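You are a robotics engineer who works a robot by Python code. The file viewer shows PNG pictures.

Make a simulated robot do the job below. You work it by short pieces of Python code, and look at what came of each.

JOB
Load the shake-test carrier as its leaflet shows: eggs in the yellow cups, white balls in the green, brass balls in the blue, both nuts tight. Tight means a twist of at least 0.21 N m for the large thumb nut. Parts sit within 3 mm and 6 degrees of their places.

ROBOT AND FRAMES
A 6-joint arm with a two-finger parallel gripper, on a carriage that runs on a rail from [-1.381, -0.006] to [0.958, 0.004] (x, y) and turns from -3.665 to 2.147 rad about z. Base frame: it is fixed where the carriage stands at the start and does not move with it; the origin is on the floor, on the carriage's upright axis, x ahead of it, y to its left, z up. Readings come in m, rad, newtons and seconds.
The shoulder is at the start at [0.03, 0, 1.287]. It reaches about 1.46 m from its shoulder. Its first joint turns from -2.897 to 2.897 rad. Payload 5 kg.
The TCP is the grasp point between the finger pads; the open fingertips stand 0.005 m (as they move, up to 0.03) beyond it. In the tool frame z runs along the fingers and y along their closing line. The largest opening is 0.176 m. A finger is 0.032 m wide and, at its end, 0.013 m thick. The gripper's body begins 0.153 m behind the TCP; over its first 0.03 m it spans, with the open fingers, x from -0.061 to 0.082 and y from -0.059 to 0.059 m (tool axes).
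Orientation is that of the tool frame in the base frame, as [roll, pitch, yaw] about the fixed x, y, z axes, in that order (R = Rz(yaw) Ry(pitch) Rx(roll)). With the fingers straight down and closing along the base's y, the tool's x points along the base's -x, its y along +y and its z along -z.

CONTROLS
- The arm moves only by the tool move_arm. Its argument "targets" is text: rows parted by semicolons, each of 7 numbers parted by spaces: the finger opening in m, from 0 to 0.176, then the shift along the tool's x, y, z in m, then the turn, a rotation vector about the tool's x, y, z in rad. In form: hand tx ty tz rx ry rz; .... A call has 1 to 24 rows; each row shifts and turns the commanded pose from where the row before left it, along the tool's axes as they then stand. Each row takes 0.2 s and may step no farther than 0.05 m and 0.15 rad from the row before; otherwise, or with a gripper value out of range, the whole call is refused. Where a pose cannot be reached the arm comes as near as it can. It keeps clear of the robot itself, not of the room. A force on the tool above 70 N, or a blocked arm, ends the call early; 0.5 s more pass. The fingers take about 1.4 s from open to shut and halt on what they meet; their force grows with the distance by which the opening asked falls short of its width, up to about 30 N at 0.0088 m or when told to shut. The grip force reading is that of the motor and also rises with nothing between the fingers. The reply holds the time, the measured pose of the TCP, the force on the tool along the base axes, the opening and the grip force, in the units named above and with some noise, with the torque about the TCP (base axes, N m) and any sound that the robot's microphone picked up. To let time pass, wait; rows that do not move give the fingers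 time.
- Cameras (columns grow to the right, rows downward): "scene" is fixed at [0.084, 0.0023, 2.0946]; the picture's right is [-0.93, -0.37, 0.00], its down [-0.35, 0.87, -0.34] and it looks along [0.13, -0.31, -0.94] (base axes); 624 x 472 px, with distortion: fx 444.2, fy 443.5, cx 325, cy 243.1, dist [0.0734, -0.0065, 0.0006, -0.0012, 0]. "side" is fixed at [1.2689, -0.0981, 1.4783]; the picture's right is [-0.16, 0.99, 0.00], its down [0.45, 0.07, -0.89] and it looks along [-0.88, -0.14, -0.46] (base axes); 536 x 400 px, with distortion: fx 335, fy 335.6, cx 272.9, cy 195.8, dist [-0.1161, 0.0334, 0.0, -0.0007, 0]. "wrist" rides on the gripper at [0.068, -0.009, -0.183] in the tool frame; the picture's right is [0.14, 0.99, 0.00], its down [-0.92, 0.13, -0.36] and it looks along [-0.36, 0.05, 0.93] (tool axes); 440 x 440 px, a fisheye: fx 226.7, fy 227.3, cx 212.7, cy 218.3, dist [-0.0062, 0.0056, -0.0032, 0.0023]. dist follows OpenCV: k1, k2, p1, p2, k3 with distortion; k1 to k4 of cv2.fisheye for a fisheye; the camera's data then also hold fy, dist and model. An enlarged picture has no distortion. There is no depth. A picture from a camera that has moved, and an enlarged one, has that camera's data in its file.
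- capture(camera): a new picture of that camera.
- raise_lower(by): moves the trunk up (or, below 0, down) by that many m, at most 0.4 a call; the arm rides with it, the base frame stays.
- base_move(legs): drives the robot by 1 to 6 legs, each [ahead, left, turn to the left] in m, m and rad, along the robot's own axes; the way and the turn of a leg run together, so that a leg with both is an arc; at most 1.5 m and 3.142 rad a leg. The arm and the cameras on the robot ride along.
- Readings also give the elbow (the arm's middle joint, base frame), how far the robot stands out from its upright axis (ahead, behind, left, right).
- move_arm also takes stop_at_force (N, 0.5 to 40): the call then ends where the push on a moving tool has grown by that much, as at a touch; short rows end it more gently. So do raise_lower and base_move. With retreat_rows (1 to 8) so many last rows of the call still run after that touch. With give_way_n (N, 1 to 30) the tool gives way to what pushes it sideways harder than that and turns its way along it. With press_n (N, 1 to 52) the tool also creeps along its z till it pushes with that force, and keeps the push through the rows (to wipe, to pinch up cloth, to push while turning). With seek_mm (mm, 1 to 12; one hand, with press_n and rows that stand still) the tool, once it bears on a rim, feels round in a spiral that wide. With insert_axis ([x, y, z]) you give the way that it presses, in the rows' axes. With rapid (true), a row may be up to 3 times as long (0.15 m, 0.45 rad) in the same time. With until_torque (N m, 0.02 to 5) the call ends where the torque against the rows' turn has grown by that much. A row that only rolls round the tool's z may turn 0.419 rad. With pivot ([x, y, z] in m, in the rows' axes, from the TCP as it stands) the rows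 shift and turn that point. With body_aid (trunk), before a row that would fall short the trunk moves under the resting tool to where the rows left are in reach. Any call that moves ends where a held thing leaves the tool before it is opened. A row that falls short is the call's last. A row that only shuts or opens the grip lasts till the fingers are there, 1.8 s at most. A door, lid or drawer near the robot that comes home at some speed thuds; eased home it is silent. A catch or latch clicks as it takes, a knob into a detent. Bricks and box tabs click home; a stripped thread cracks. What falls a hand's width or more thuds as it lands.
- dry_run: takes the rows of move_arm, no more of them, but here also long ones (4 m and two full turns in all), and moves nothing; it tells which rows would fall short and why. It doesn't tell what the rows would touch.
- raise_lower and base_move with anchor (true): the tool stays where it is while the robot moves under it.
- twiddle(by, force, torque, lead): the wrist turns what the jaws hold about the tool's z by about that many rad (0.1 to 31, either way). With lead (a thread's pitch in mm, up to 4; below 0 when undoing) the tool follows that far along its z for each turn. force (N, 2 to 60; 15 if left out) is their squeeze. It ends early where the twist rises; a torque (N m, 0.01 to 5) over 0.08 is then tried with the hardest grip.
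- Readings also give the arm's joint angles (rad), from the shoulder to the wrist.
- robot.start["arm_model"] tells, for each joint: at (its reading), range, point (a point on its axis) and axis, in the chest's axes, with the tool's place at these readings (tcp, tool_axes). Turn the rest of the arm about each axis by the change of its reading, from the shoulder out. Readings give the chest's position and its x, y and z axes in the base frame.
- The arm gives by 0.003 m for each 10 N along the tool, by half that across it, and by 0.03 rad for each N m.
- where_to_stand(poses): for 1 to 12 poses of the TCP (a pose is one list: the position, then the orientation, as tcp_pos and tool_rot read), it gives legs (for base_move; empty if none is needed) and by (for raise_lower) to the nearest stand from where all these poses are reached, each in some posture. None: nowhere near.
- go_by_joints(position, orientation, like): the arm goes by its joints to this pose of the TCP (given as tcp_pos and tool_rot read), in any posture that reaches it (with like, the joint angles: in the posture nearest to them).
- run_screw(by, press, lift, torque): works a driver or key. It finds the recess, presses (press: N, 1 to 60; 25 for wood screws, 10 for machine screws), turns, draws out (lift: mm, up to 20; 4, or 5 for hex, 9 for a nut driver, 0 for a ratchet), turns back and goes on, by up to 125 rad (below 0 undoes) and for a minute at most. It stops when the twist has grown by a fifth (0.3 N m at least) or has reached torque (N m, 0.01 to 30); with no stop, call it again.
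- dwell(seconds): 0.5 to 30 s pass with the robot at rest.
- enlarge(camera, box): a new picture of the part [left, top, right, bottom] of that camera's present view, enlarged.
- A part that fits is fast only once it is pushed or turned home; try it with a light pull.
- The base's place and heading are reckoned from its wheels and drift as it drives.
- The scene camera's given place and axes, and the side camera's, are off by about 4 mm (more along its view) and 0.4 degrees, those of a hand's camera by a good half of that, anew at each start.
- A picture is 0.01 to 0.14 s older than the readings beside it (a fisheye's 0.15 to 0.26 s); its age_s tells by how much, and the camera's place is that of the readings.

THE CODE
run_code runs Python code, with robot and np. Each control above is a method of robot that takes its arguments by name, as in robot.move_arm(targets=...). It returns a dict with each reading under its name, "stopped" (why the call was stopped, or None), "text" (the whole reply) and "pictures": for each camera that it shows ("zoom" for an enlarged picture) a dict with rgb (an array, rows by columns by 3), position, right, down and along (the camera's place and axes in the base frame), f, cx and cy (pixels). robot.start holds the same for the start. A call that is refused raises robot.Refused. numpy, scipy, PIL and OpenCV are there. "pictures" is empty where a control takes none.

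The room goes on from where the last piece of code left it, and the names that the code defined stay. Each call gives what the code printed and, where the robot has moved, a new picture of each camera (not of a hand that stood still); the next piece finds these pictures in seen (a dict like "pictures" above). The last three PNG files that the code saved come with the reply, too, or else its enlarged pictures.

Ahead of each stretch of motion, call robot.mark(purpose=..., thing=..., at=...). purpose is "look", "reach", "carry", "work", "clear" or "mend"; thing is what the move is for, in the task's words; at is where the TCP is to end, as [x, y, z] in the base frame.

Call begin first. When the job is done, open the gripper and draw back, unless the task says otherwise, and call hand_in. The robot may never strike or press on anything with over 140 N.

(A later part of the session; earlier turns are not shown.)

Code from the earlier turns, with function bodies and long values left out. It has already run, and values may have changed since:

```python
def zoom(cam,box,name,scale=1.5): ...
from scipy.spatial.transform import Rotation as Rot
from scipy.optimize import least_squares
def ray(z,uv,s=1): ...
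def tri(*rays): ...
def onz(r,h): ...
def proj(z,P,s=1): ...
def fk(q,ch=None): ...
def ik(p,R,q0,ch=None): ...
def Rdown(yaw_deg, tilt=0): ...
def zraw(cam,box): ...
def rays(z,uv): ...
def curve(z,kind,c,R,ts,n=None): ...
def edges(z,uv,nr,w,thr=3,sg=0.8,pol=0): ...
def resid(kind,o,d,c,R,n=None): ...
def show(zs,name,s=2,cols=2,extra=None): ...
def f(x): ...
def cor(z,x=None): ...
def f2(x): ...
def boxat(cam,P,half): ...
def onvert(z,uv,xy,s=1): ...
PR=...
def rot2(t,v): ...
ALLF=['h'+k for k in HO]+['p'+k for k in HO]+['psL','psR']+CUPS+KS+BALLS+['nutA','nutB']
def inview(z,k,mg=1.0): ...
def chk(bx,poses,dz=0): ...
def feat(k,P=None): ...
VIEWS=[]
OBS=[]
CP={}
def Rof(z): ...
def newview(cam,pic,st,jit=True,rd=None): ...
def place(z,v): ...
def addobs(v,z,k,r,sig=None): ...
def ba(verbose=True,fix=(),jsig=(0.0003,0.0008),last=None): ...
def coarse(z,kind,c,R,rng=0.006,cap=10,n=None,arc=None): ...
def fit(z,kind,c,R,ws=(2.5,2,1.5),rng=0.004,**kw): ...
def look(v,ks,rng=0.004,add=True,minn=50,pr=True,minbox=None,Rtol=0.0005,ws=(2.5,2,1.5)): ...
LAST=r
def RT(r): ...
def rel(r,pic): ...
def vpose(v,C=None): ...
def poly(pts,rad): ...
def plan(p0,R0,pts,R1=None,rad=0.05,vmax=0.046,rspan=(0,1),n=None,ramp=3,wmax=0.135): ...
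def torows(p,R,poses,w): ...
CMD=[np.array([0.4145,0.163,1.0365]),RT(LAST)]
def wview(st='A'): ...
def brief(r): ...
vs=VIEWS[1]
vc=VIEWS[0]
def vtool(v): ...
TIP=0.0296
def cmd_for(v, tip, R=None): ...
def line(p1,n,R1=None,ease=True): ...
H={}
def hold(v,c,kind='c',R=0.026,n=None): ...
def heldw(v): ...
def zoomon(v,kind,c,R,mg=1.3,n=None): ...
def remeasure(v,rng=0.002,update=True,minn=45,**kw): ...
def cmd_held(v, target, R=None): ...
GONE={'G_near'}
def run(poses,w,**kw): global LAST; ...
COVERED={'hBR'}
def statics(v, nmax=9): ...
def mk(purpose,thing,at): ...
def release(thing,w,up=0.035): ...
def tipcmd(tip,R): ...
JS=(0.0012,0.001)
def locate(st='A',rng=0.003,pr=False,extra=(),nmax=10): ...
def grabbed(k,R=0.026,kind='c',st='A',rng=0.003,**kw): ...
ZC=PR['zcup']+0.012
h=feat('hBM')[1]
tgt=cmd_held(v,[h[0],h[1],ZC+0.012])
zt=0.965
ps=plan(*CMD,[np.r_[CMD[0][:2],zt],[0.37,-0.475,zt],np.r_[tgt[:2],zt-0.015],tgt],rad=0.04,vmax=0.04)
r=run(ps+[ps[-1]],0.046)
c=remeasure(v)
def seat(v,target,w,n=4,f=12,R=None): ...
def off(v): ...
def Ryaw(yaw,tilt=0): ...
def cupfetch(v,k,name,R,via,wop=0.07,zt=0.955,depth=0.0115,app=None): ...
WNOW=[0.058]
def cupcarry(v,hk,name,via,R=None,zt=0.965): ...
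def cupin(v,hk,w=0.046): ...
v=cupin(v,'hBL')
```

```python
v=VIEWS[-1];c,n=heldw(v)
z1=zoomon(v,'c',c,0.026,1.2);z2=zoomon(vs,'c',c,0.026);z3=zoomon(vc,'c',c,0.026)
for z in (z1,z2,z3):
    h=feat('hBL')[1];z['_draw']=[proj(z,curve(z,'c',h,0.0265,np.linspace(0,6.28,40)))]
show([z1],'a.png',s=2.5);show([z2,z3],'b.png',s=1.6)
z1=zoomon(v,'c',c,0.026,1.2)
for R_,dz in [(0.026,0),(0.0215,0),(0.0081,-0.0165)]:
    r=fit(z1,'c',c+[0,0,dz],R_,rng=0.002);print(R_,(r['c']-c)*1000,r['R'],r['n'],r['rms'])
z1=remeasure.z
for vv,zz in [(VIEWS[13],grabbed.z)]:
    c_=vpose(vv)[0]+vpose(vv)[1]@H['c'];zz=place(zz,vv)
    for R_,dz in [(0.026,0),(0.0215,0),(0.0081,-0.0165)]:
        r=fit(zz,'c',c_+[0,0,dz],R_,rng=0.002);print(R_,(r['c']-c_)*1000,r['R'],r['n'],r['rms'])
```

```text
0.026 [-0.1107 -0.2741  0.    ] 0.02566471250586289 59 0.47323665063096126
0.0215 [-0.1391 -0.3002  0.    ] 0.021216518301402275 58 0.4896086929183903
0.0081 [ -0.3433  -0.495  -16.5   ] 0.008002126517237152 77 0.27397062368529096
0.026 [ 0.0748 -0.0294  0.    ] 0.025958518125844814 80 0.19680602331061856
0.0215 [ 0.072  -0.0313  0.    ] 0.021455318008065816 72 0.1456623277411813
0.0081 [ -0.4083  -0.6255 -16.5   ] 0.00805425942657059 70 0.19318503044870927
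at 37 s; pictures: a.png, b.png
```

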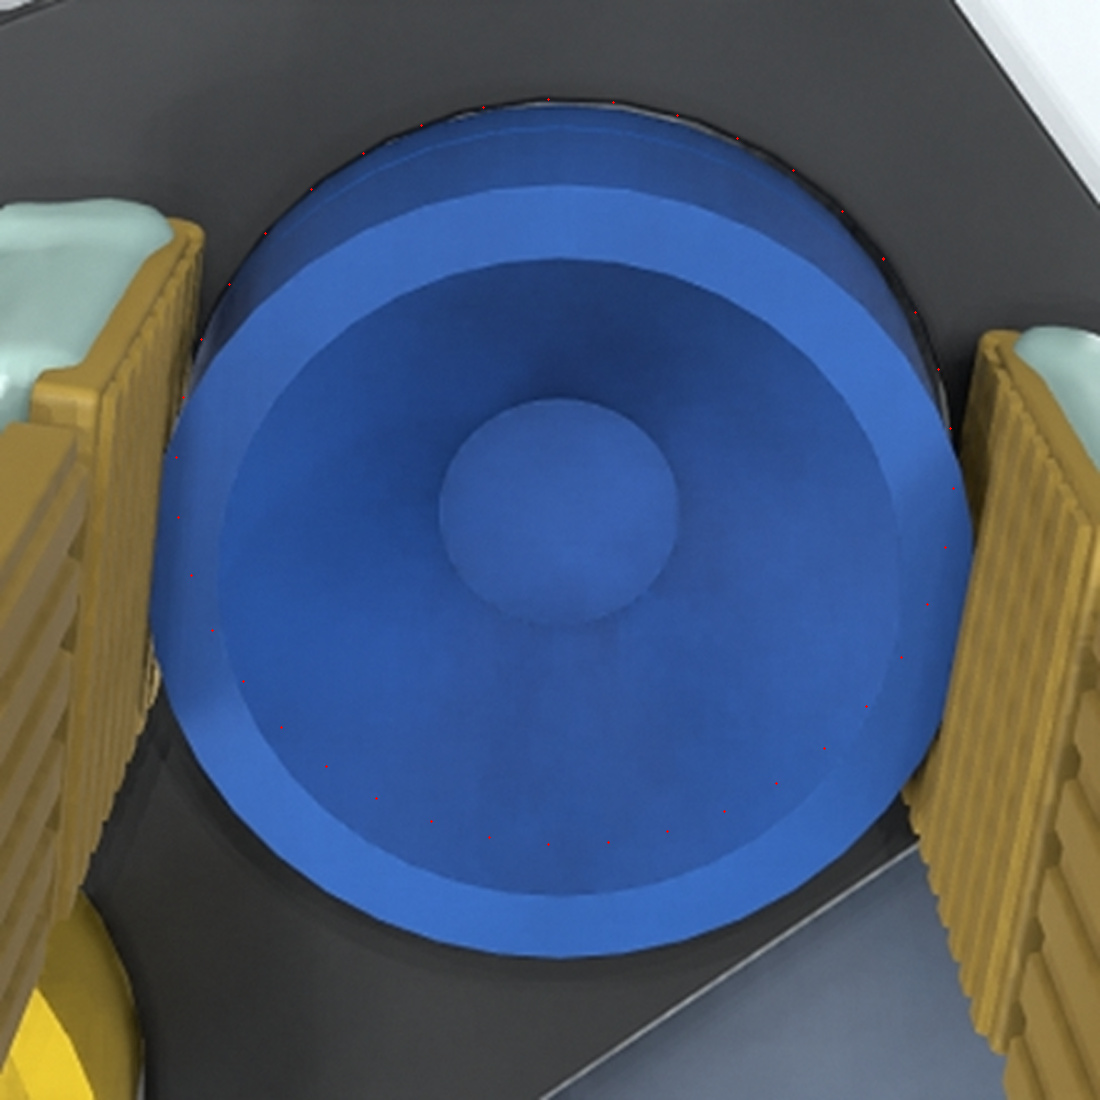

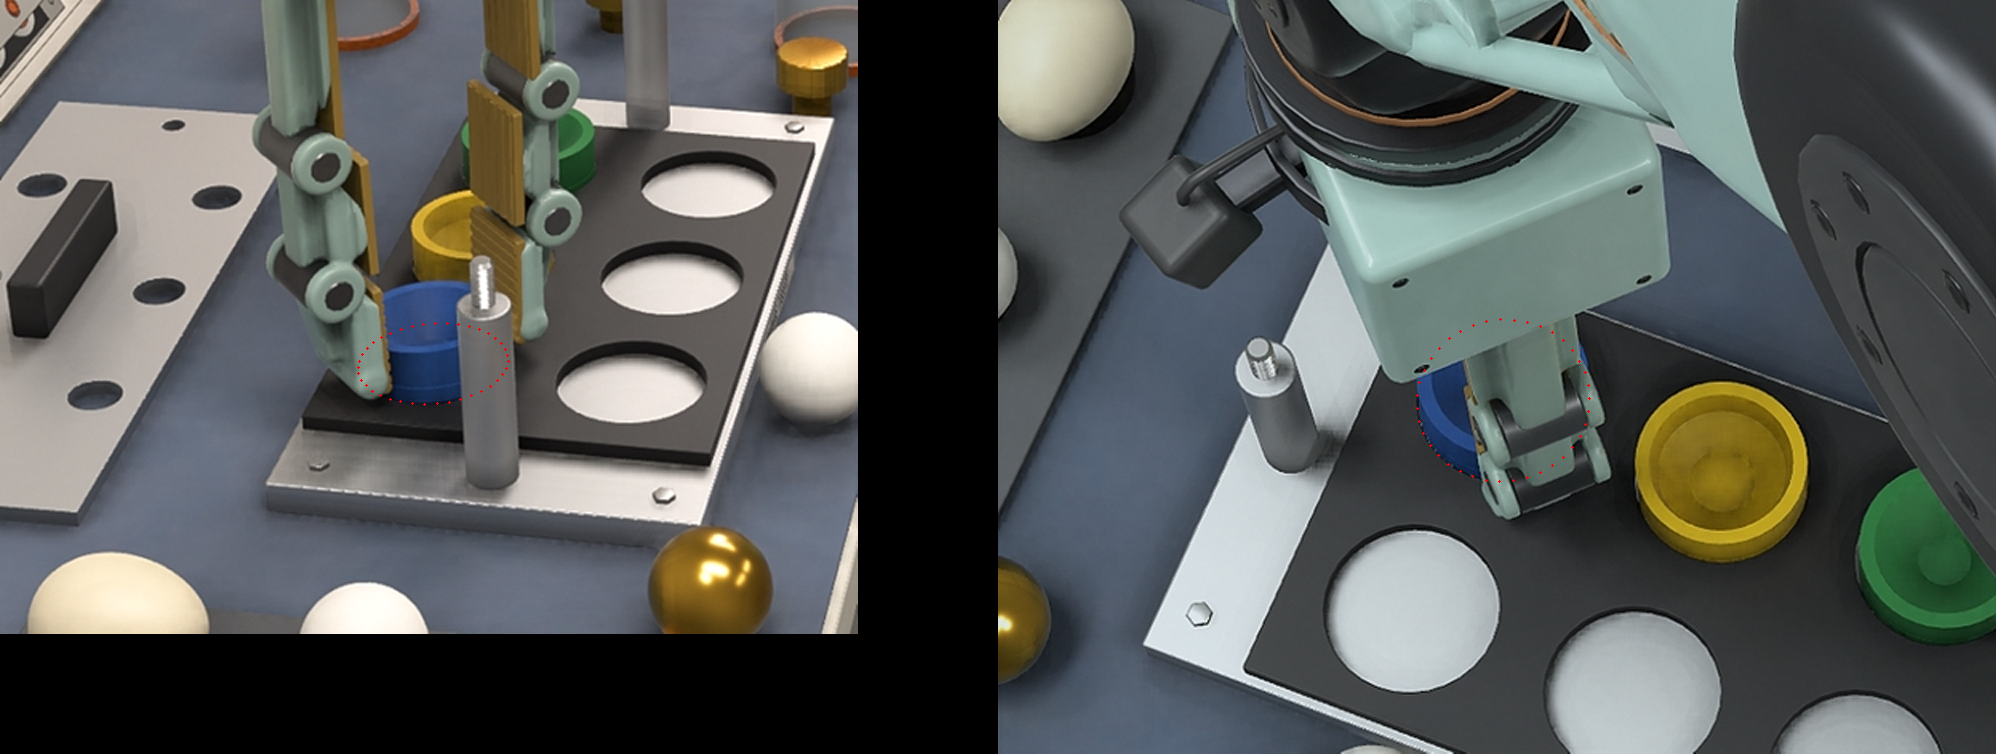

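```python
def fitrigid(z,c,n,circs,ws=(5,3,2,1.5),N=70,prior=None):
    # circs: (radius, offset along axis, arc or None); fits centre (3) and tilt (2)
    c=np.array(c,float);n=np.array(n,float)
    for w in ws:
        Ds=[]
        for R_,dz,arc in circs:
            ts=np.linspace(0,2*np.pi,N,endpoint=False) if arc is None else np.radians(np.linspace(arc[0],arc[1],N//2))
            uv=proj(z,curve(z,'c',c+dz*n,R_,ts,n));tg=proj(z,curve(z,'c',c+dz*n,R_,ts+1e-3,n))-uv;tg/=np.linalg.norm(tg,axis=1)[:,None]
            e,ok=edges(z,uv,np.stack([-tg[:,1],tg[:,0]],1),w,2);Ds.append((rays(z,e[ok]),e[ok]))
        px=np.linalg.norm(c-z['position'])/z['f']
        def f(x):
            nn=Rot.from_rotvec([x[3],x[4],0]).apply(n)
            return np.concatenate([resid('c',z['position'],d,c+x[:3]+dz*nn,R_,nn)/px for (R_,dz,_),(d,_) in zip(circs,Ds)])
        s=least_squares(f,np.zeros(5),loss='cauchy',f_scale=0.5,x_scale=[1e-3]*3+[0.03]*2)
        c=c+s.x[:3];n=Rot.from_rotvec([s.x[3],s.x[4],0]).apply(n)
    inl=np.abs(s.fun)<0.9;z['_draw']=[np.concatenate([e for _,e in Ds])[inl]]
    return c,n,int(inl.sum()),len(inl),float(np.sqrt(np.mean(s.fun[inl]**2)))
CUPM=[(0.02597,0,None),(0.02147,0,None)]
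z1=zoomon(v,'c',c,0.026,1.2)
print(c,fitrigid(z1,c,n,CUPM),feat('hBL')[1])
vv=VIEWS[13];c_=vpose(vv)[0]+vpose(vv)[1]@H['c'];print(c_,fitrigid(place(grabbed.z,vv),c_,[0,0,1],CUPM))
vv=VIEWS[14];
```

```text
[ 0.3425 -0.3895  0.8872] (array([ 0.3423, -0.3899,  0.8871]), array([-0.0233, -0.0383,  0.999 ]), 124, 125, 0.18294771285521297) [ 0.3429 -0.3896  0.8675]
[ 0.5148 -0.625   0.8718] (array([ 0.5149, -0.625 ,  0.8717]), array([ 0.0002, -0.0015,  1.    ]), 123, 124, 0.15685569798513968)
at 37 s; pictures: 245_zoom.png
```

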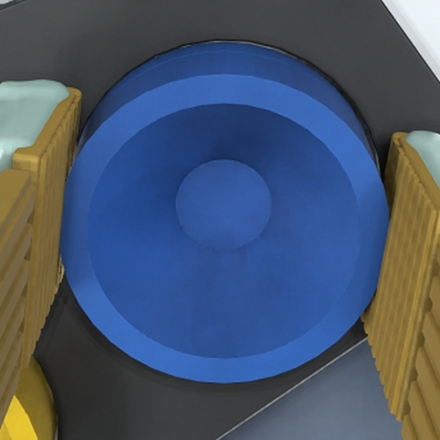

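```python
mk('mend','blue cup',CMD[0]+[0,-0.0009,-0.0008])
p1=CMD[0]+[0.0001,-0.0009,0];p2=p1+[0,0,-0.0008]
r=run([(p1,CMD[1]),(p2,CMD[1]),(p2,CMD[1])],0.046)
def cuppose(v,hk):
    c,n=heldw(v);z=zoomon(v,'c',c,0.026,1.25,n);c2,n2,a,b,rms=fitrigid(z,c,n,CUPM);cuppose.z=z
    print('cup top-hole',np.round((c2-feat(hk)[1])*1000,2),'axis',n2,'foot',np.round((c2-0.021*n2-feat(hk)[1])*1000,2),a,b,round(rms,2));return c2,n2
v=locate();cuppose(v,'hBL');show([cuppose.z,zoomon(vs,'c',c,0.026)],'a.png',s=1.5)
```

```text
t 38.0 F [-0.4, 0.7, 2.1] M [-0.07, 0.0, 0.0] w 0.0504 gf 10.9
   read-cmd mm [ 0.2 -0.3  1.6] mrad [-3.1  4.   1.6] q [0.602, 0.578, 0.0, 1.993, -0.009, 0.571, 1.759]
view 16 ['hFL', 'hFM', 'pFM', 'w2', 'hFR', 'br2', 'psL', 'w1', 'nutB'] maxres 1.0 vis-cmd [-1.7  -1.26  1.19] rot [-2.1  1.1  1.9] jit [-0.9  0.7  0.4  1.  -0.2  1.8]
cup top-hole [-0.29 -1.52 17.47] axis [-0.0296 -0.0538  0.9981] foot [ 0.33 -0.4  -3.49] 122 123 0.18
at 38 s; pictures: scene, wrist, side, a.png
```

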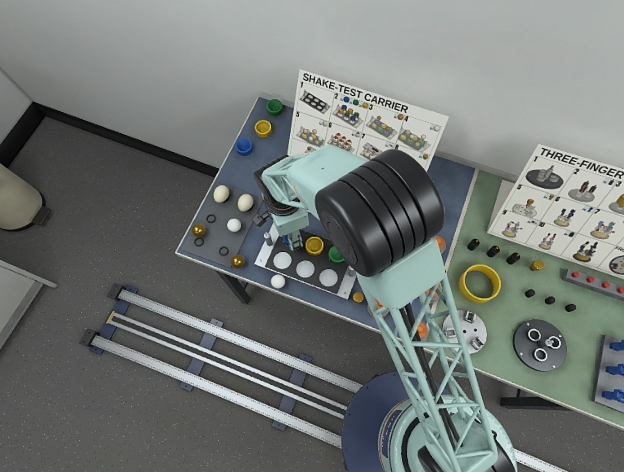

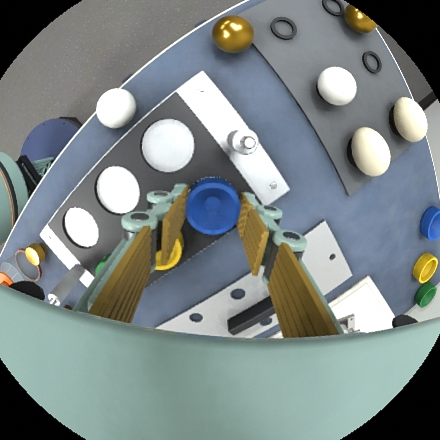

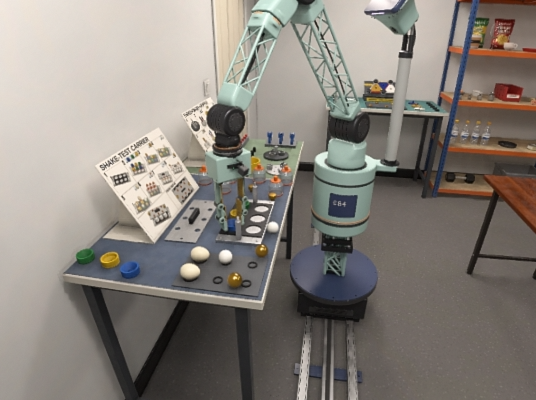

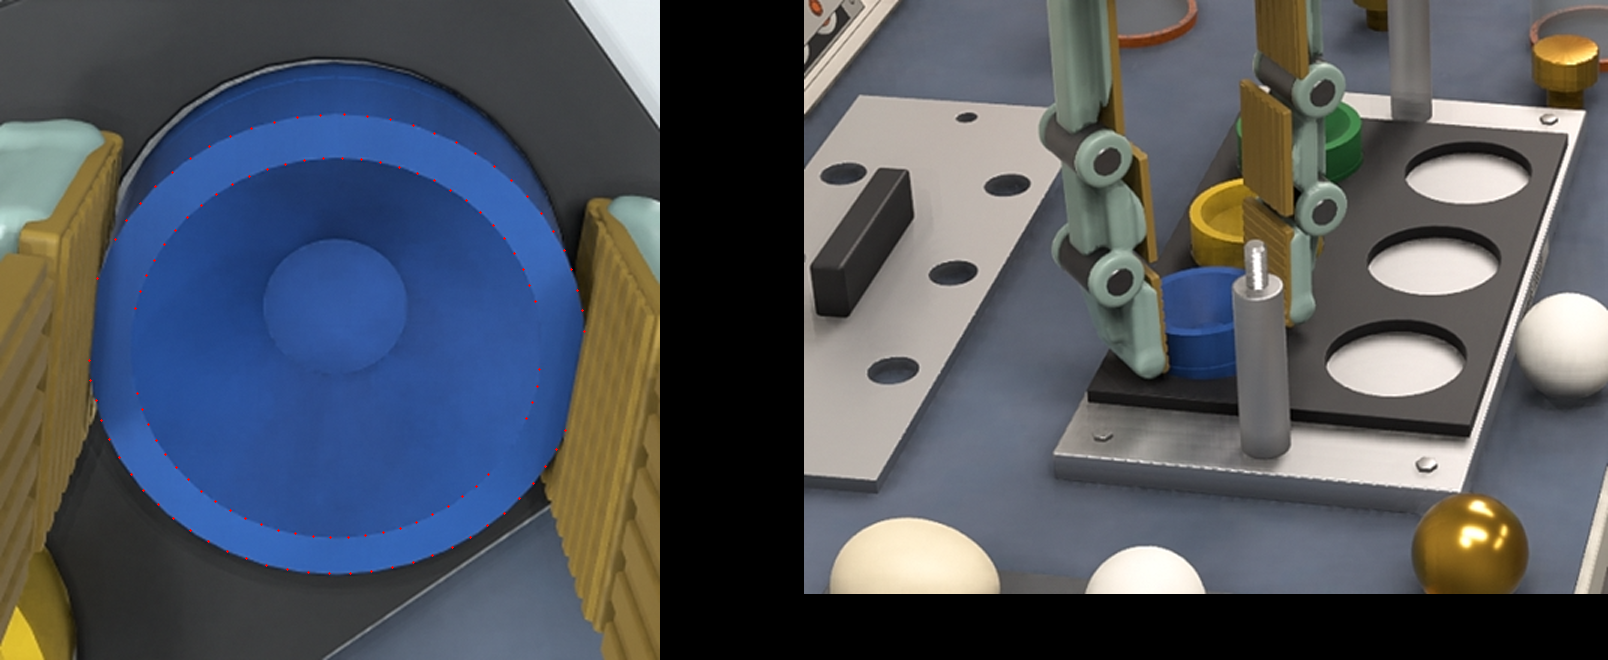

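```python
Hs=dict(H)
mk('clear','blue cup',CMD[0]+[0,0,0.035])
r=run([(CMD[0].copy(),CMD[1].copy())],0.058)
v=locate();c2,n2=cuppose(v,'hBL')
assert abs(n2[0])<0.02 and abs(n2[1])<0.02
H.clear()
HB=np.array([-0.0001,-0.00025,0])
def cupin(v,hk,w=0.046):
    h=feat(hk)[1]+HB
    r=seat(v,[h[0],h[1],h[2]+0.0157],w)
    v=locate();c,n=cuppose(v,hk);d=(c-feat(hk)[1])*1000
    assert d[2]<17.6 and np.hypot(d[0],d[1])<1.2 and abs(r['force'][2])<10
    return v
def cupcarry(v,hk,name,via,R=None,zt=0.965):
    h=feat(hk)[1]+HB;tgt=cmd_held(v,[h[0],h[1],h[2]+0.027],R);mk('carry',name,tgt-[0,0,0.011])
    ps=plan(*CMD,[np.r_[CMD[0][:2],zt]]+via+[np.r_[tgt[:2],zt-0.012],tgt],R,rad=0.04,vmax=0.04,rspan=(0.12,0.8))
    r=run(ps+[ps[-1]],0.046);COVERED.add(hk)
    v=locate();c=remeasure(v);print('cup-hole',(c-feat(hk)[1])*1000);return v
v=cupfetch(v,'B_out','blue cup',Rdown(45),[[0.40,-0.46,0.96]])
v=cupcarry(v,'hFR','blue cup',[[0.36,-0.45,0.965]])
show([grabbed.z,remeasure.z,zoomon(vs,'c',[0.27,-0.37,0.88],0.09)],'a.png',s=1.3,cols=3)
```

```text
t 38.8 F [0.3, 0.2, -0.1] M [0.0, 0.02, 0.0] w 0.0579 gf 0.0
   > mean force: [0.3, 0.06, 0.85]
   read-cmd mm [ 0.6 -1.3  0.5] mrad [-1.7  2.5  4.6] q [0.602, 0.579, 0.0, 1.995, -0.003, 0.569, 1.752]
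view 17 ['hFL', 'hFM', 'pFM', 'w2', 'hFR', 'br2', 'psL', 'w1', 'nutB'] maxres 0.8 vis-cmd [-1.96 -1.2   0.08] rot [-1.5  0.   2.7] jit [ 1.   0.6 -0.7 -1.  -1.  -0.5]
cup top-hole [ 0.13 -0.65 16.11] axis [-0.0008 -0.001   1.    ] foot [ 0.15 -0.62 -4.89] 133 133 0.17
t 42.5 F [-0.2, 0.3, 0.5] M [0.0, -0.02, -0.06] w 0.05 gf 11.4
   read-cmd mm [ 0.5 -0.3  0.5] mrad [-1.7  5.4  4.6] q [0.642, 1.049, 0.0, 0.939, -0.003, 1.155, 1.71]
view 18 ['Y_far', 'psL', 'pBL', 'pFL'] maxres 0.2 vis-cmd [-1.8  -0.32  0.72] rot [-0.8  0.7  2.9] jit [ 0.7  0.5 -1.1  0.  -0.3 -0.1]
B_out moved [-0.05  0.21  0.  ] R 25.97 90 in tool [ -0.86   0.21 -10.91]
Traceback (most recent call last):
  File "code36", line 20, in <module>
    v=cupfetch(v,'B_out','blue cup',Rdown(45),[[0.40,-0.46,0.96]])
  File "code31", line 24, in cupfetch
    assert 0.05<r['gripper_width']<0.053
           ^^^^^^^^^^^^^^^^^^^^^^^^^^^^^
AssertionError
at 43 s; pictures: scene, wrist, side, 274_zoom.png, 275_zoom.png, 276_zoom.png
```

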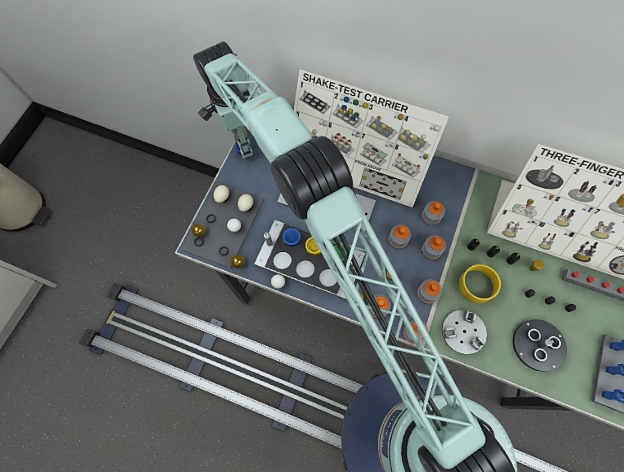

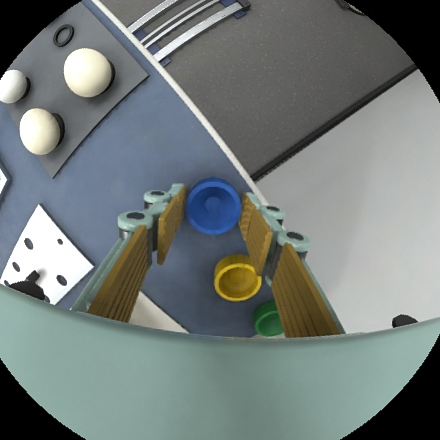

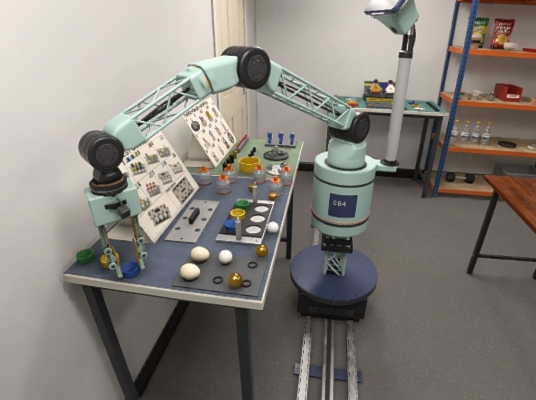

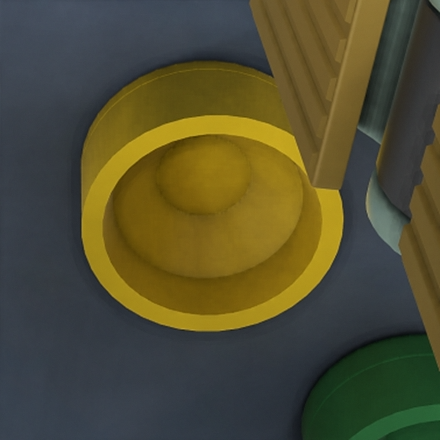

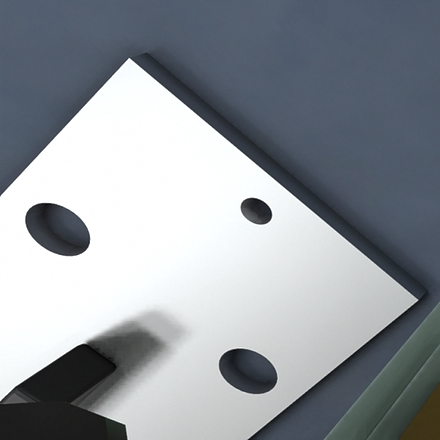

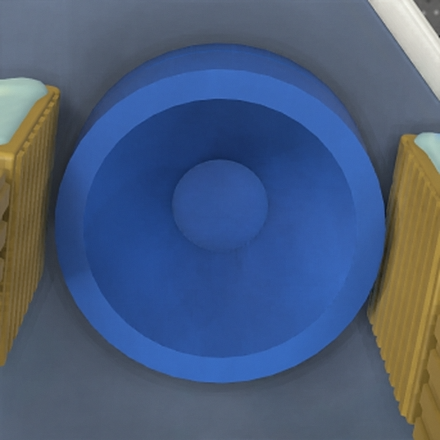

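```python
def cupfetch(v,k,name,R,via,wop=0.07,zt=0.955,depth=0.0118,app=None):
    c=feat(k)[1];tgt=tipcmd([c[0],c[1],c[2]-depth],R)-off(v);mk('reach',name,tgt)
    pre=tgt+(np.array([0,0,zt-tgt[2]]) if app is None else app)
    ps=plan(*CMD,[np.r_[CMD[0][:2],zt]]+via+[pre,tgt],R,rad=0.035,vmax=0.044,rspan=(0.12,0.8),ramp=4)
    ws=[wop if p[2]>CMD[0][2]+0.02 or i>5 else WNOW[0] for i,(p,_) in enumerate(ps)]
    r=run(ps+[ps[-1]]*2,ws+[0.045]*2);v=grabbed(k)
    assert 0.048<r['gripper_width']<0.053
    return v
v=VIEWS[-1]
v=cupcarry(v,'hFR','blue cup',[[0.36,-0.45,0.965]])
z0=remeasure.z
v=cupin(v,'hFR')
show([z0,cuppose.z,zoomon(vs,'c',[0.27,-0.37,0.88],0.09)],'a.png',s=1.3,cols=3)
```

```text
t 46.6 F [-0.2, 0.2, 0.1] M [-0.02, -0.03, 0.0] w 0.05 gf 11.1
   read-cmd mm [-1.4  0.2 -0.4] mrad [-1.   6.1  3.6] q [0.648, 0.419, 0.0, 2.335, -0.007, 0.391, 1.71]
view 19 ['hFM', 'w2', 'hFL', 'pFM', 'pFL', 'pBL', 'psL'] maxres 1.3 vis-cmd [-2.82 -0.37 -0.83] rot [0.2 2.3 2.9] jit [-0.3  0.3 -0.4 -0.6  0.2 -0.5]
held shift mm [-0.28  0.27  0.  ] R 25.97 79 0.19 axis [ 0.0016 -0.0009  1.    ]
cup-hole [-1.3713  0.     25.4161]
t 47.7 F [-0.4, -0.7, -0.9] M [-0.06, 0.03, 0.0] w 0.05 gf 11.2
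   read-cmd mm [-0.7 -0.  -0.4] mrad [-2.4  4.7  3.6] q [0.646, 0.435, 0.0, 2.339, -0.007, 0.37, 1.712]
view 20 ['hFM', 'hFL', 'w2', 'pFM', 'pFL', 'pBL', 'psL'] maxres 0.8 vis-cmd [-2.55 -0.74  2.12] rot [-2.1  1.6  2.5] jit [-0.8  0.6  2.5 -0.8 -0.2  0.2]
cup top-hole [ 0.13 -0.4  19.  ] axis [-0.0032  0.0058  1.    ] foot [ 0.19 -0.52 -2.  ] 120 120 0.18
Traceback (most recent call last):
  File "code37", line 13, in <module>
    v=cupin(v,'hFR')
  File "code36", line 13, in cupin
    assert d[2]<17.6 and np.hypot(d[0],d[1])<1.2 and abs(r['force'][2])<10
           ^^^^^^^^^^^^^^^^^^^^^^^^^^^^^^^^^^^^^^^^^^^^^^^^^^^^^^^^^^^^^^^
AssertionError
at 48 s; pictures: scene, wrist, side, 292_zoom.png, 293_zoom.png, 294_zoom.png
```

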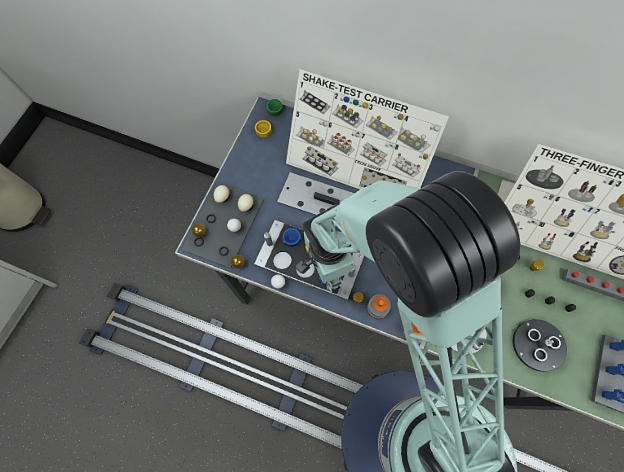

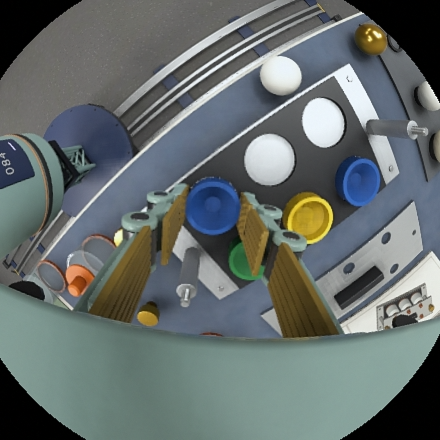

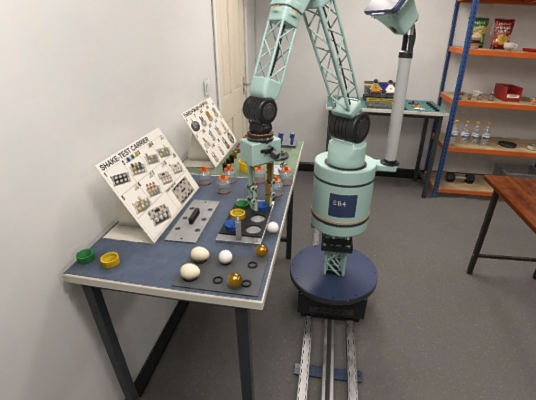

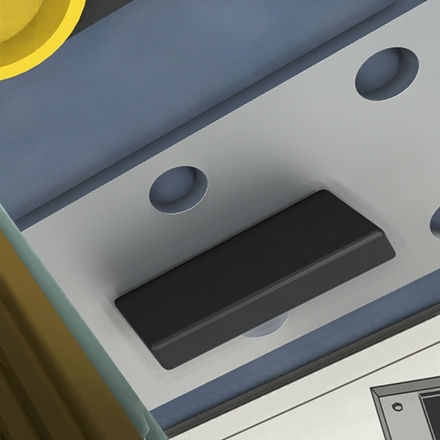

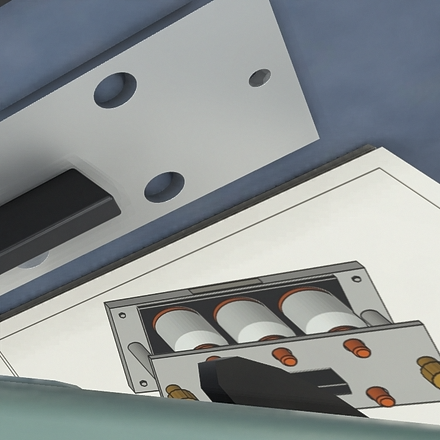

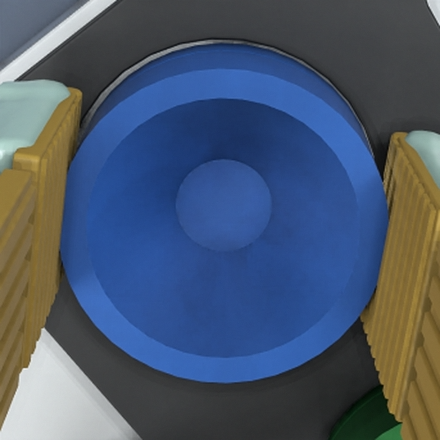

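```python
def seat(v,target,w,n=4,f=12,R=None):
    tgt=cmd_held(v,target,R);c0=CMD[0].copy();R=CMD[1] if R is None else R
    ps=[(np.r_[tgt[:2],zz],R) for zz in np.linspace(c0[2],tgt[2],n+1)[1:]]
    return run(ps+[ps[-1]],w,stop_at_force=f)
mk('clear','blue cup',CMD[0]+[0,0,0.035])
r=run([(CMD[0].copy(),CMD[1].copy())],0.058)
v=locate();c2,n2=cuppose(v,'hFR')
assert abs(n2[0])<0.02 and abs(n2[1])<0.02 and c2[2]-PR['zh']<0.0172
H.clear()
v=cupfetch(v,'Y_far','yellow cup',Rdown(90),[[0.38,-0.46,0.96],[0.54,-0.58,0.96]])
v=cupcarry(v,'hFL','yellow cup',[[0.54,-0.58,0.965],[0.34,-0.44,0.965]],Rdown(135))
show([grabbed.z,remeasure.z,zoomon(vs,'c',[0.33,-0.33,0.89],0.07)],'a.png',s=1.3,cols=3)
```

```text
t 48.3 F [0.0, 0.0, -0.2] M [0.01, -0.03, 0.01] w 0.0577 gf 0.1
   > mean force: [-0.24, 0.25, -0.17]
   read-cmd mm [-0.7 -0.   0.1] mrad [-2.4  4.7  3.6] q [0.646, 0.435, 0.0, 2.339, -0.007, 0.37, 1.712]
view 21 ['hFM', 'hFL', 'w2', 'pFM', 'pFL', 'pBL', 'psL'] maxres 0.6 vis-cmd [-2.5  -0.76 -0.05] rot [-1.7  1.5  2.6] jit [-0.6  0.6 -0.1 -0.5  0.   0.2]
cup top-hole [ 0.17 -0.41 16.04] axis [-0.0013  0.0006  1.    ] foot [ 0.2  -0.42 -4.96] 133 133 0.18
t 53.4 F [0.0, 0.4, 0.9] M [-0.01, 0.03, -0.01] w 0.0512 gf 16.9
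   > mean force: [0.02, -0.26, 0.42]
   read-cmd mm [-0.7  0.8 -2.2] mrad [ 1.  -0.6  1.2] q [0.724, 1.121, 0.0, 0.777, 0.002, 1.246, 0.845]
view 22 ['G_far', 'psL', 'pBL'] maxres 0.3 vis-cmd [-2.14  0.05 -0.07] rot [ 1.4 -0.7  0.5] jit [ 1.2 -0.3 -0.7  0.  -0.2  0.3]
Y_far moved [0.46 0.07 0.  ] R 25.97 82 in tool [ -0.89  -0.14 -11.86]
t 57.3 F [-0.2, 0.8, 0.7] M [-0.04, -0.02, -0.03] w 0.0512 gf 16.6
   read-cmd mm [-0.8 -1.1  0.8] mrad [-0.4  0.4  1.8] q [0.511, 0.525, 0.0, 2.084, -0.002, 0.532, 0.272]
view 23 ['w2', 'hFM', 'pFM', 'pFR', 'psR', 'pBR'] maxres 1.2 vis-cmd [-2.71 -0.91 -0.26] rot [-0.4 -0.4  2. ] jit [ 0.9 -0.4 -0.6 -0.9  0.4  0.9]
held shift mm [-0.07 -0.02  0.  ] R 25.95 88 0.26 axis [-0.0006  0.002   1.    ]
cup-hole [-1.1392  0.4181 26.7965]
at 57 s; pictures: scene, wrist, side
```

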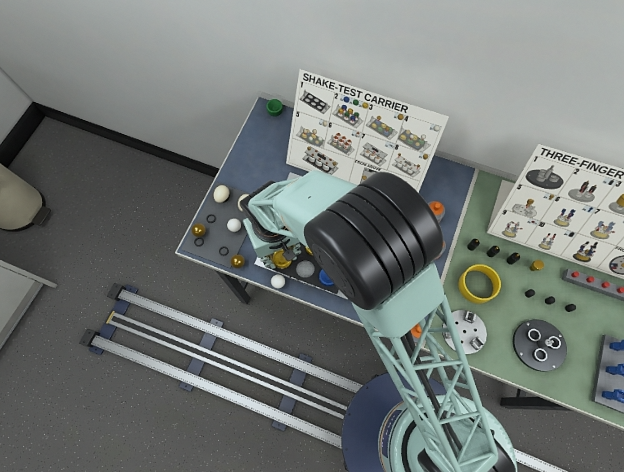

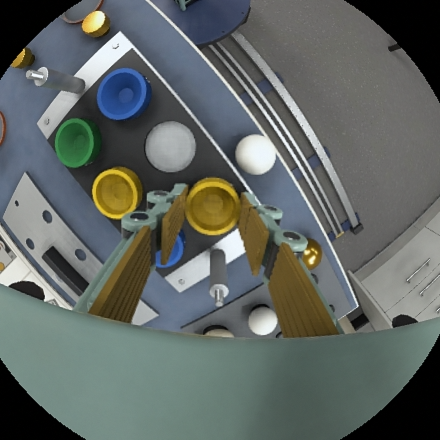

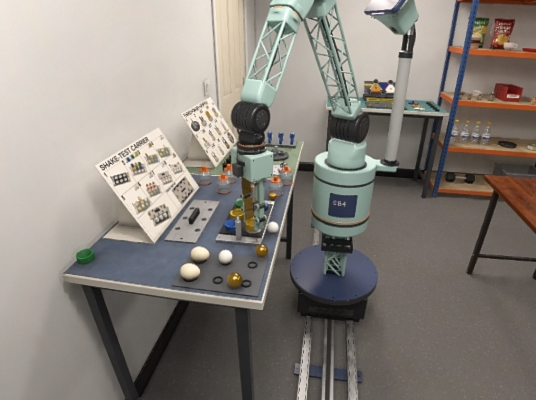

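```python
EX={}
_feat2=feat
def feat(k,P=None):
    P=PR if P is None else P
    if k in EX:
        kind,R,zk=EX[k];return kind,np.array([P[k+'x'],P[k+'y'],P[zk]]),R
    return _feat2(k,P)
def addfeat(k,kind,R,xy,zk,z=None):
    EX[k]=(kind,R,zk);PR[k+'x'],PR[k+'y']=map(float,xy[:2])
    if zk not in PR: PR[zk]=float(z)
    if k not in ALLF: ALLF.append(k)
for hk in ['BR','BM','BL','FR']: addfeat('C'+hk,'c',0.026,feat('h'+hk)[1]+HB,'zcc',PR['zh']+0.016)
v=VIEWS[-1]
for vv in (v,vs,vc): look(vv,['CBR','CBM','CBL','CFR'],rng=0.002,minn=60)
ba(jsig=JS,last=2)
for hk in ['BR','BM','BL','FR']: print(hk,(feat('C'+hk)[1]-feat('h'+hk)[1])*1000)
c=remeasure(v);print('cup-hole',(c-feat('hFL')[1])*1000)
v=cupin(v,'hFL')
```

```text
wrist CBR [-0.57  0.27] R 25.96 90 0.11 
wrist CBM [-0.2   0.06] R 25.97 81 0.16 
wrist CBL [ 0.24 -0.5 ] R 26.14 37 0.19 BAD
wrist CFR [ 0.29 -0.13] R 25.93 89 0.11 
side CBR [-0.61  0.07] R 25.76 47 0.26 BAD
side CBM [-0.24  0.25] R 26.12 72 0.21 
side CBL [ 0.15 -0.1 ] R 26.09 63 0.17 
side CFR [0.61 0.02] R 25.98 47 0.36 BAD
scene CBM [-0.1  -0.05] R 26.14 20 0.22 BAD
scene CBL [-1.2   2.06] R 26.46 10 0.33 BAD
scene CFR [-0.02 -0.54] R 26.25 47 0.33 BAD
rms 0.43 outliers []
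{'cx': (0.27, 0.0005), 'cy': (-0.3545, 0.0005), 'cth': (0.0055, 0.0013), 'zh': (0.8675, 0.002), 'zcup': (0.8717, 0.002)}
scene [ 0.7225 -3.6114 -3.8656  2.6559  3.3016  4.4108] sd [1.53 1.44 1.92 0.93 1.12 1.18]
side [-0.6638 -0.1672  2.7694  0.1511 -1.9798 -2.2866] sd [1.38 1.89 1.11 0.54 1.17 0.73]
wrist [ 0.3982  0.6018  2.0291  2.946  -2.3566  1.2684] sd [0.51 0.87 1.87 0.61 0.6  1.15]
st0 [ 0.5826  0.907   0.2984 -0.0149] sd [1.68 1.73 1.76 0.3 ]
j22 [ 1.1368 -0.2468 -0.7808  0.016  -0.1614  0.3172] sd [0.53 0.49 0.4  0.96 0.96 0.79]
j23 [ 0.8699 -0.3306 -0.5932 -1.0455  0.4478  0.8995] sd [0.58 0.6  0.36 0.84 0.92 0.48]
BR [-0.6155  0.0918 16.0838]
BM [-0.2886 -0.0848 16.0838]
BL [ 0.1776 -0.3195 16.0838]
FR [ 0.2495 -0.3421 16.0838]
held shift mm [-0. -0.  0.] R 25.95 88 0.26 axis [-0.0005  0.0021  1.    ]
cup-hole [-1.1329  0.4287 26.7528]
t 58.5 F [-0.1, -0.7, 0.2] M [-0.01, 0.0, 0.0] w 0.0512 gf 15.9
   read-cmd mm [-1.6 -0.   1. ] mrad [-0.4  0.4  1.8] q [0.511, 0.539, 0.0, 2.087, -0.003, 0.513, 0.276]
view 24 ['w2', 'hFM', 'CBM', 'CFR', 'CBR', 'pFM', 'pFR', 'psR', 'pBR'] maxres 1.4 vis-cmd [-3.01 -0.27  1.31] rot [-0.5  0.4  1.6] jit [-0.3  0.9  1.1 -1.8 -0.3 -0.6]
cup top-hole [-0.47  0.39 17.15] axis [-0.0009  0.0028  1.    ] foot [-0.45  0.33 -3.85] 69 85 0.25
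at 59 s; pictures: scene, wrist, side, 334_zoom.png, 335_zoom.png, 336_zoom.png
```

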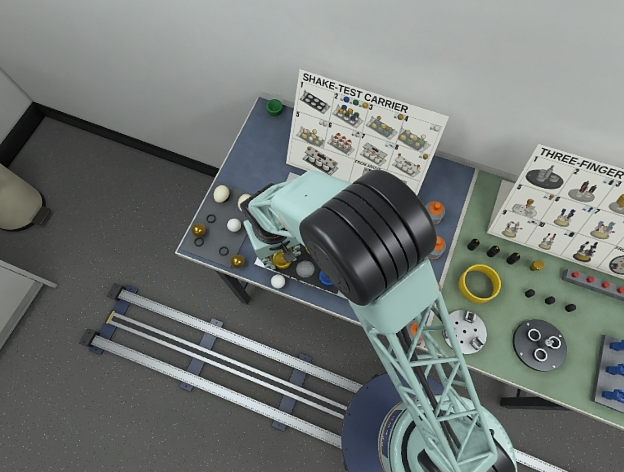

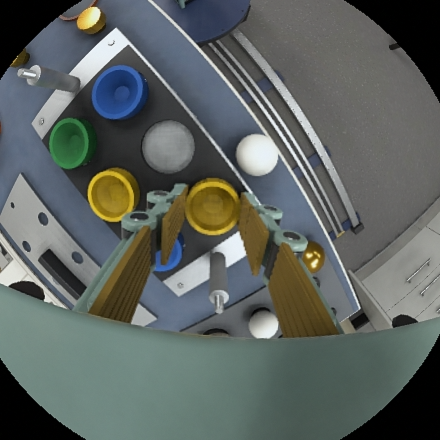

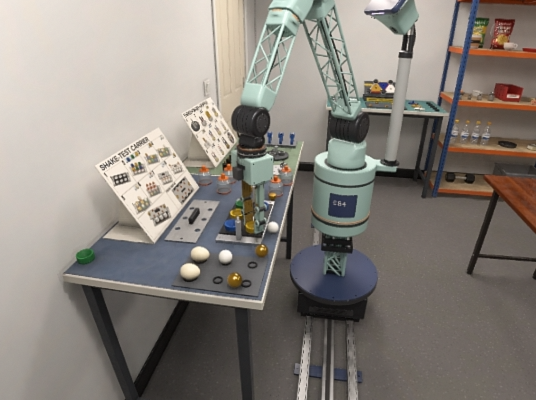

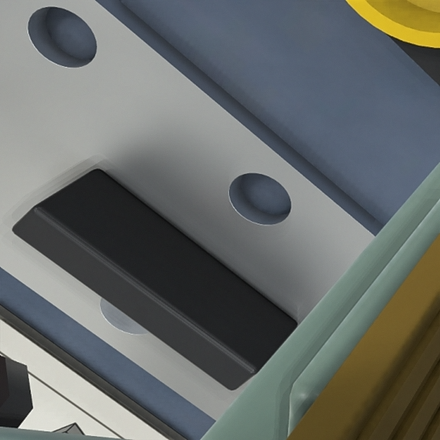

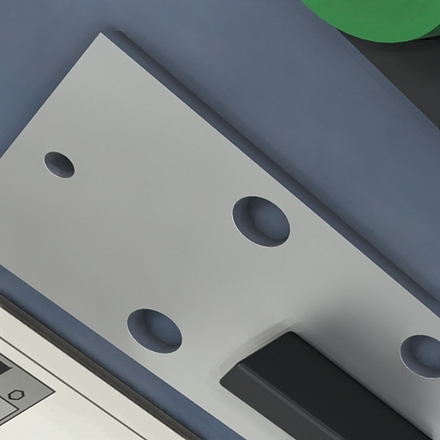

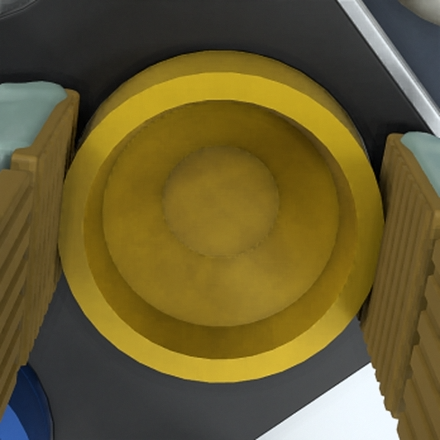

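```python
mk('clear','yellow cup',CMD[0]+[0,0,0.035])
r=run([(CMD[0].copy(),CMD[1].copy())],0.058)
v=locate();c2=remeasure(v);print((c2-feat('hFL')[1])*1000);H.clear()
addfeat('CFL','c',0.026,c2,'zcc')
R=Rdown(90,17);c=feat('G_far')[1];tipG=np.array([c[0],c[1]-0.003,c[2]-0.0091]);tgt=tipcmd(tipG,R)-off(v);mk('reach','green cup',tgt)
zt=0.955
ps=plan(*CMD,[np.r_[CMD[0][:2],zt],[0.35,-0.43,0.96],[0.55,-0.58,0.96],tgt-R[:,2]*0.07,tgt-R[:,2]*0.025],R,rad=0.035,vmax=0.044,rspan=(0.12,0.8),ramp=4)
print(len(ps),robot.dry_run(targets=torows(*CMD,ps[:24],0.07))['text'])
r=run(ps+[ps[-1]],[0.058]*4+[0.07]*(len(ps)-3))
v=locate(pr=True);print(vtool(v)[0],tipG)
show([zoomon(vs,'c',[0.578,-0.76,1.0],0.16)],'a.png',s=2)
```

```text
t 59.3 F [-0.1, -1.0, -0.2] M [-0.01, 0.01, 0.02] w 0.0585 gf 0.1
   > mean force: [0.17, -0.23, 0.24]
   read-cmd mm [-1.7  0.1  0.9] mrad [-1.8 -1.   1.8] q [0.51, 0.539, 0.0, 2.089, -0.005, 0.513, 0.276]
view 25 ['w2', 'hFM', 'CBM', 'CFR', 'CBR', 'pFM', 'pFR', 'psR', 'pBR'] maxres 1.1 vis-cmd [-3.1  -0.24  0.3 ] rot [-0.   0.3  1.7] jit [-0.2  0.6  0.2 -0.8  0.1 -0.5]
held shift mm [ 0.12 -0.17  0.  ] R 25.93 89 0.17 axis [0.0004 0.0018 1.    ]
[-0.5604  0.3071 16.3233]
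18 every row is in reach
t 63.5 F [-0.1, 0.2, -0.4] M [-0.03, 0.01, 0.0] w 0.0703 gf 0.1
   read-cmd mm [-1.1 -1.4  1.1] mrad [ 0.7 -2.5  3. ] q [0.71, 1.075, 0.0, 0.855, -0.257, 1.026, 0.97]
wrist G_far [0.01 0.42] R 25.92 89 0.16 
view 26 ['G_far'] maxres 0.0 vis-cmd [-1.52 -0.16  1.05] rot [ 2.3 -3.8  3.8] jit [-0.  -0.2  0.1 -0.  -0.  -0. ]
[ 0.5775 -0.7912  0.8871] [ 0.5759 -0.7986  0.8624]
at 64 s; pictures: scene, wrist, side, a.png
```

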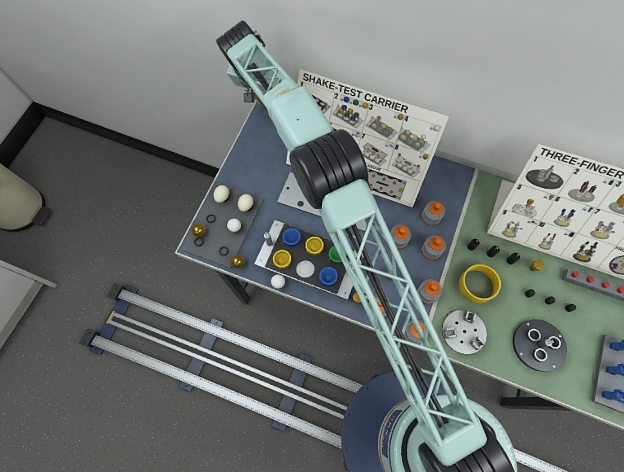

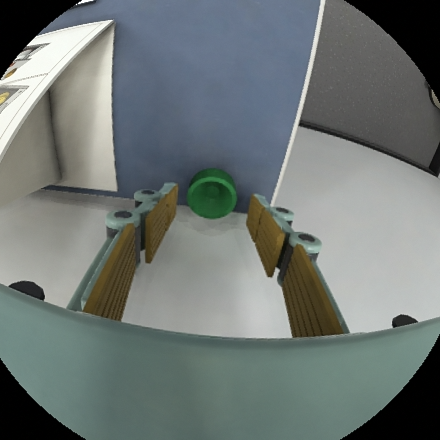

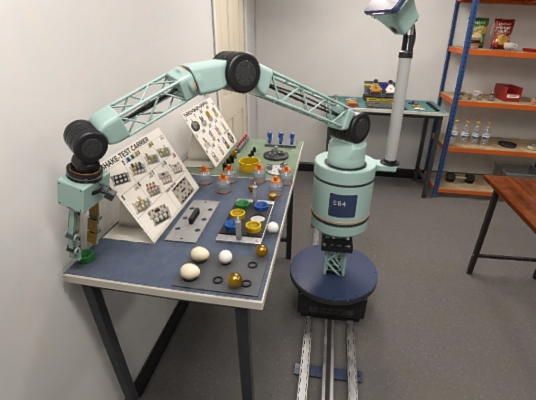

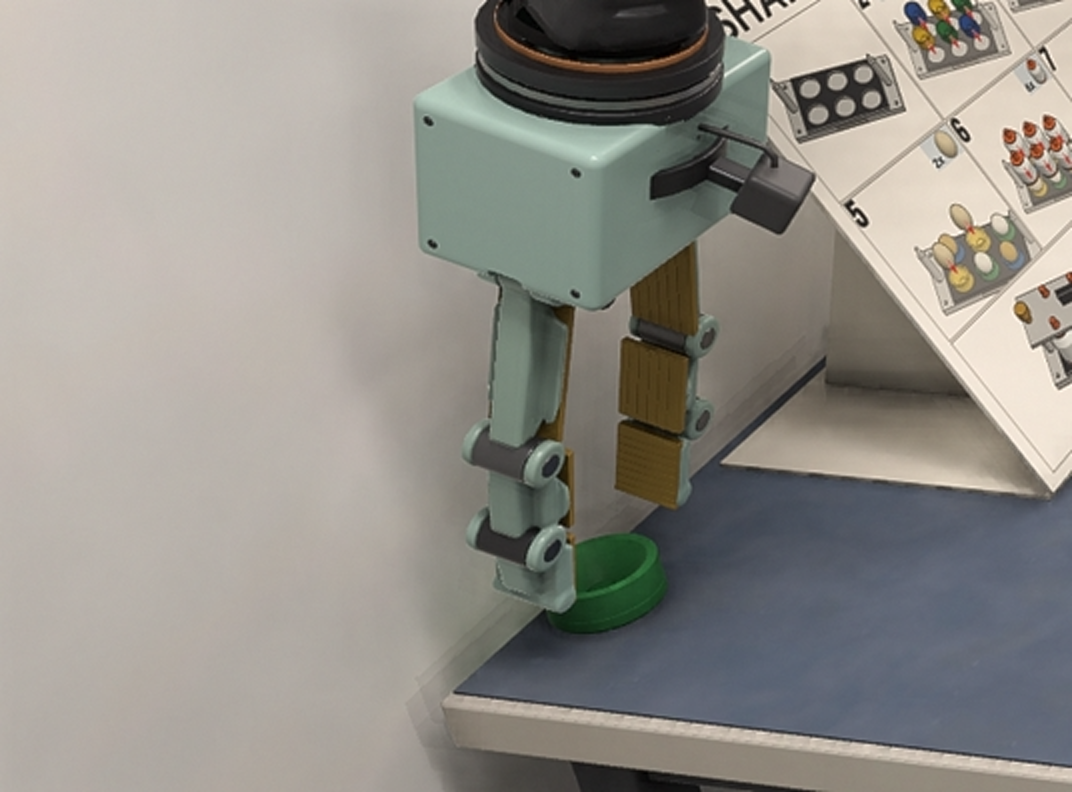

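```python
z=place(zraw('wrist',[160,150,280,270]),v);show(z,'a.png',s=2)
for x in (0.54,0.62):
    ys=np.arange(-0.80,-0.85,-0.002);uv=proj(z,np.stack([np.full_like(ys,x),ys,np.full_like(ys,0.8505)],1))
    print(x,[(round(y,3),int(z['rgb'][int(b),int(a)].mean())) for y,(a,b) in zip(ys,uv) if 0<=a<440 and 0<=b<440])
```

```text
0.54 [(np.float64(-0.8), 53), (np.float64(-0.802), 55), (np.float64(-0.804), 57), (np.float64(-0.806), 55), (np.float64(-0.808), 55), (np.float64(-0.81), 56), (np.float64(-0.812), 56), (np.float64(-0.814), 55), (np.float64(-0.816), 55), (np.float64(-0.818), 55), (np.float64(-0.82), 53), (np.float64(-0.822), 54), (np.float64(-0.824), 85), (np.float64(-0.826), 75), (np.float64(-0.828), 88), (np.float64(-0.83), 101), (np.float64(-0.832), 108), (np.float64(-0.834), 105), (np.float64(-0.836), 108), (np.float64(-0.838), 115), (np.float64(-0.84), 123), (np.float64(-0.842), 127), (np.float64(-0.844), 126), (np.float64(-0.846), 126), (np.float64(-0.848), 123)]
0.62 [(np.float64(-0.8), 65), (np.float64(-0.802), 62), (np.float64(-0.804), 60), (np.float64(-0.806), 60), (np.float64(-0.808), 56), (np.float64(-0.81), 57), (np.float64(-0.812), 57), (np.float64(-0.814), 59), (np.float64(-0.816), 57), (np.float64(-0.818), 57), (np.float64(-0.82), 58), (np.float64(-0.822), 51), (np.float64(-0.824), 121), (np.float64(-0.826), 122), (np.float64(-0.828), 130), (np.float64(-0.83), 134), (np.float64(-0.832), 132), (np.float64(-0.834), 132), (np.float64(-0.836), 132), (np.float64(-0.838), 138), (np.float64(-0.84), 142), (np.float64(-0.842), 140), (np.float64(-0.844), 141), (np.float64(-0.846), 144), (np.float64(-0.848), 141)]
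at 64 s; pictures: a.png
```

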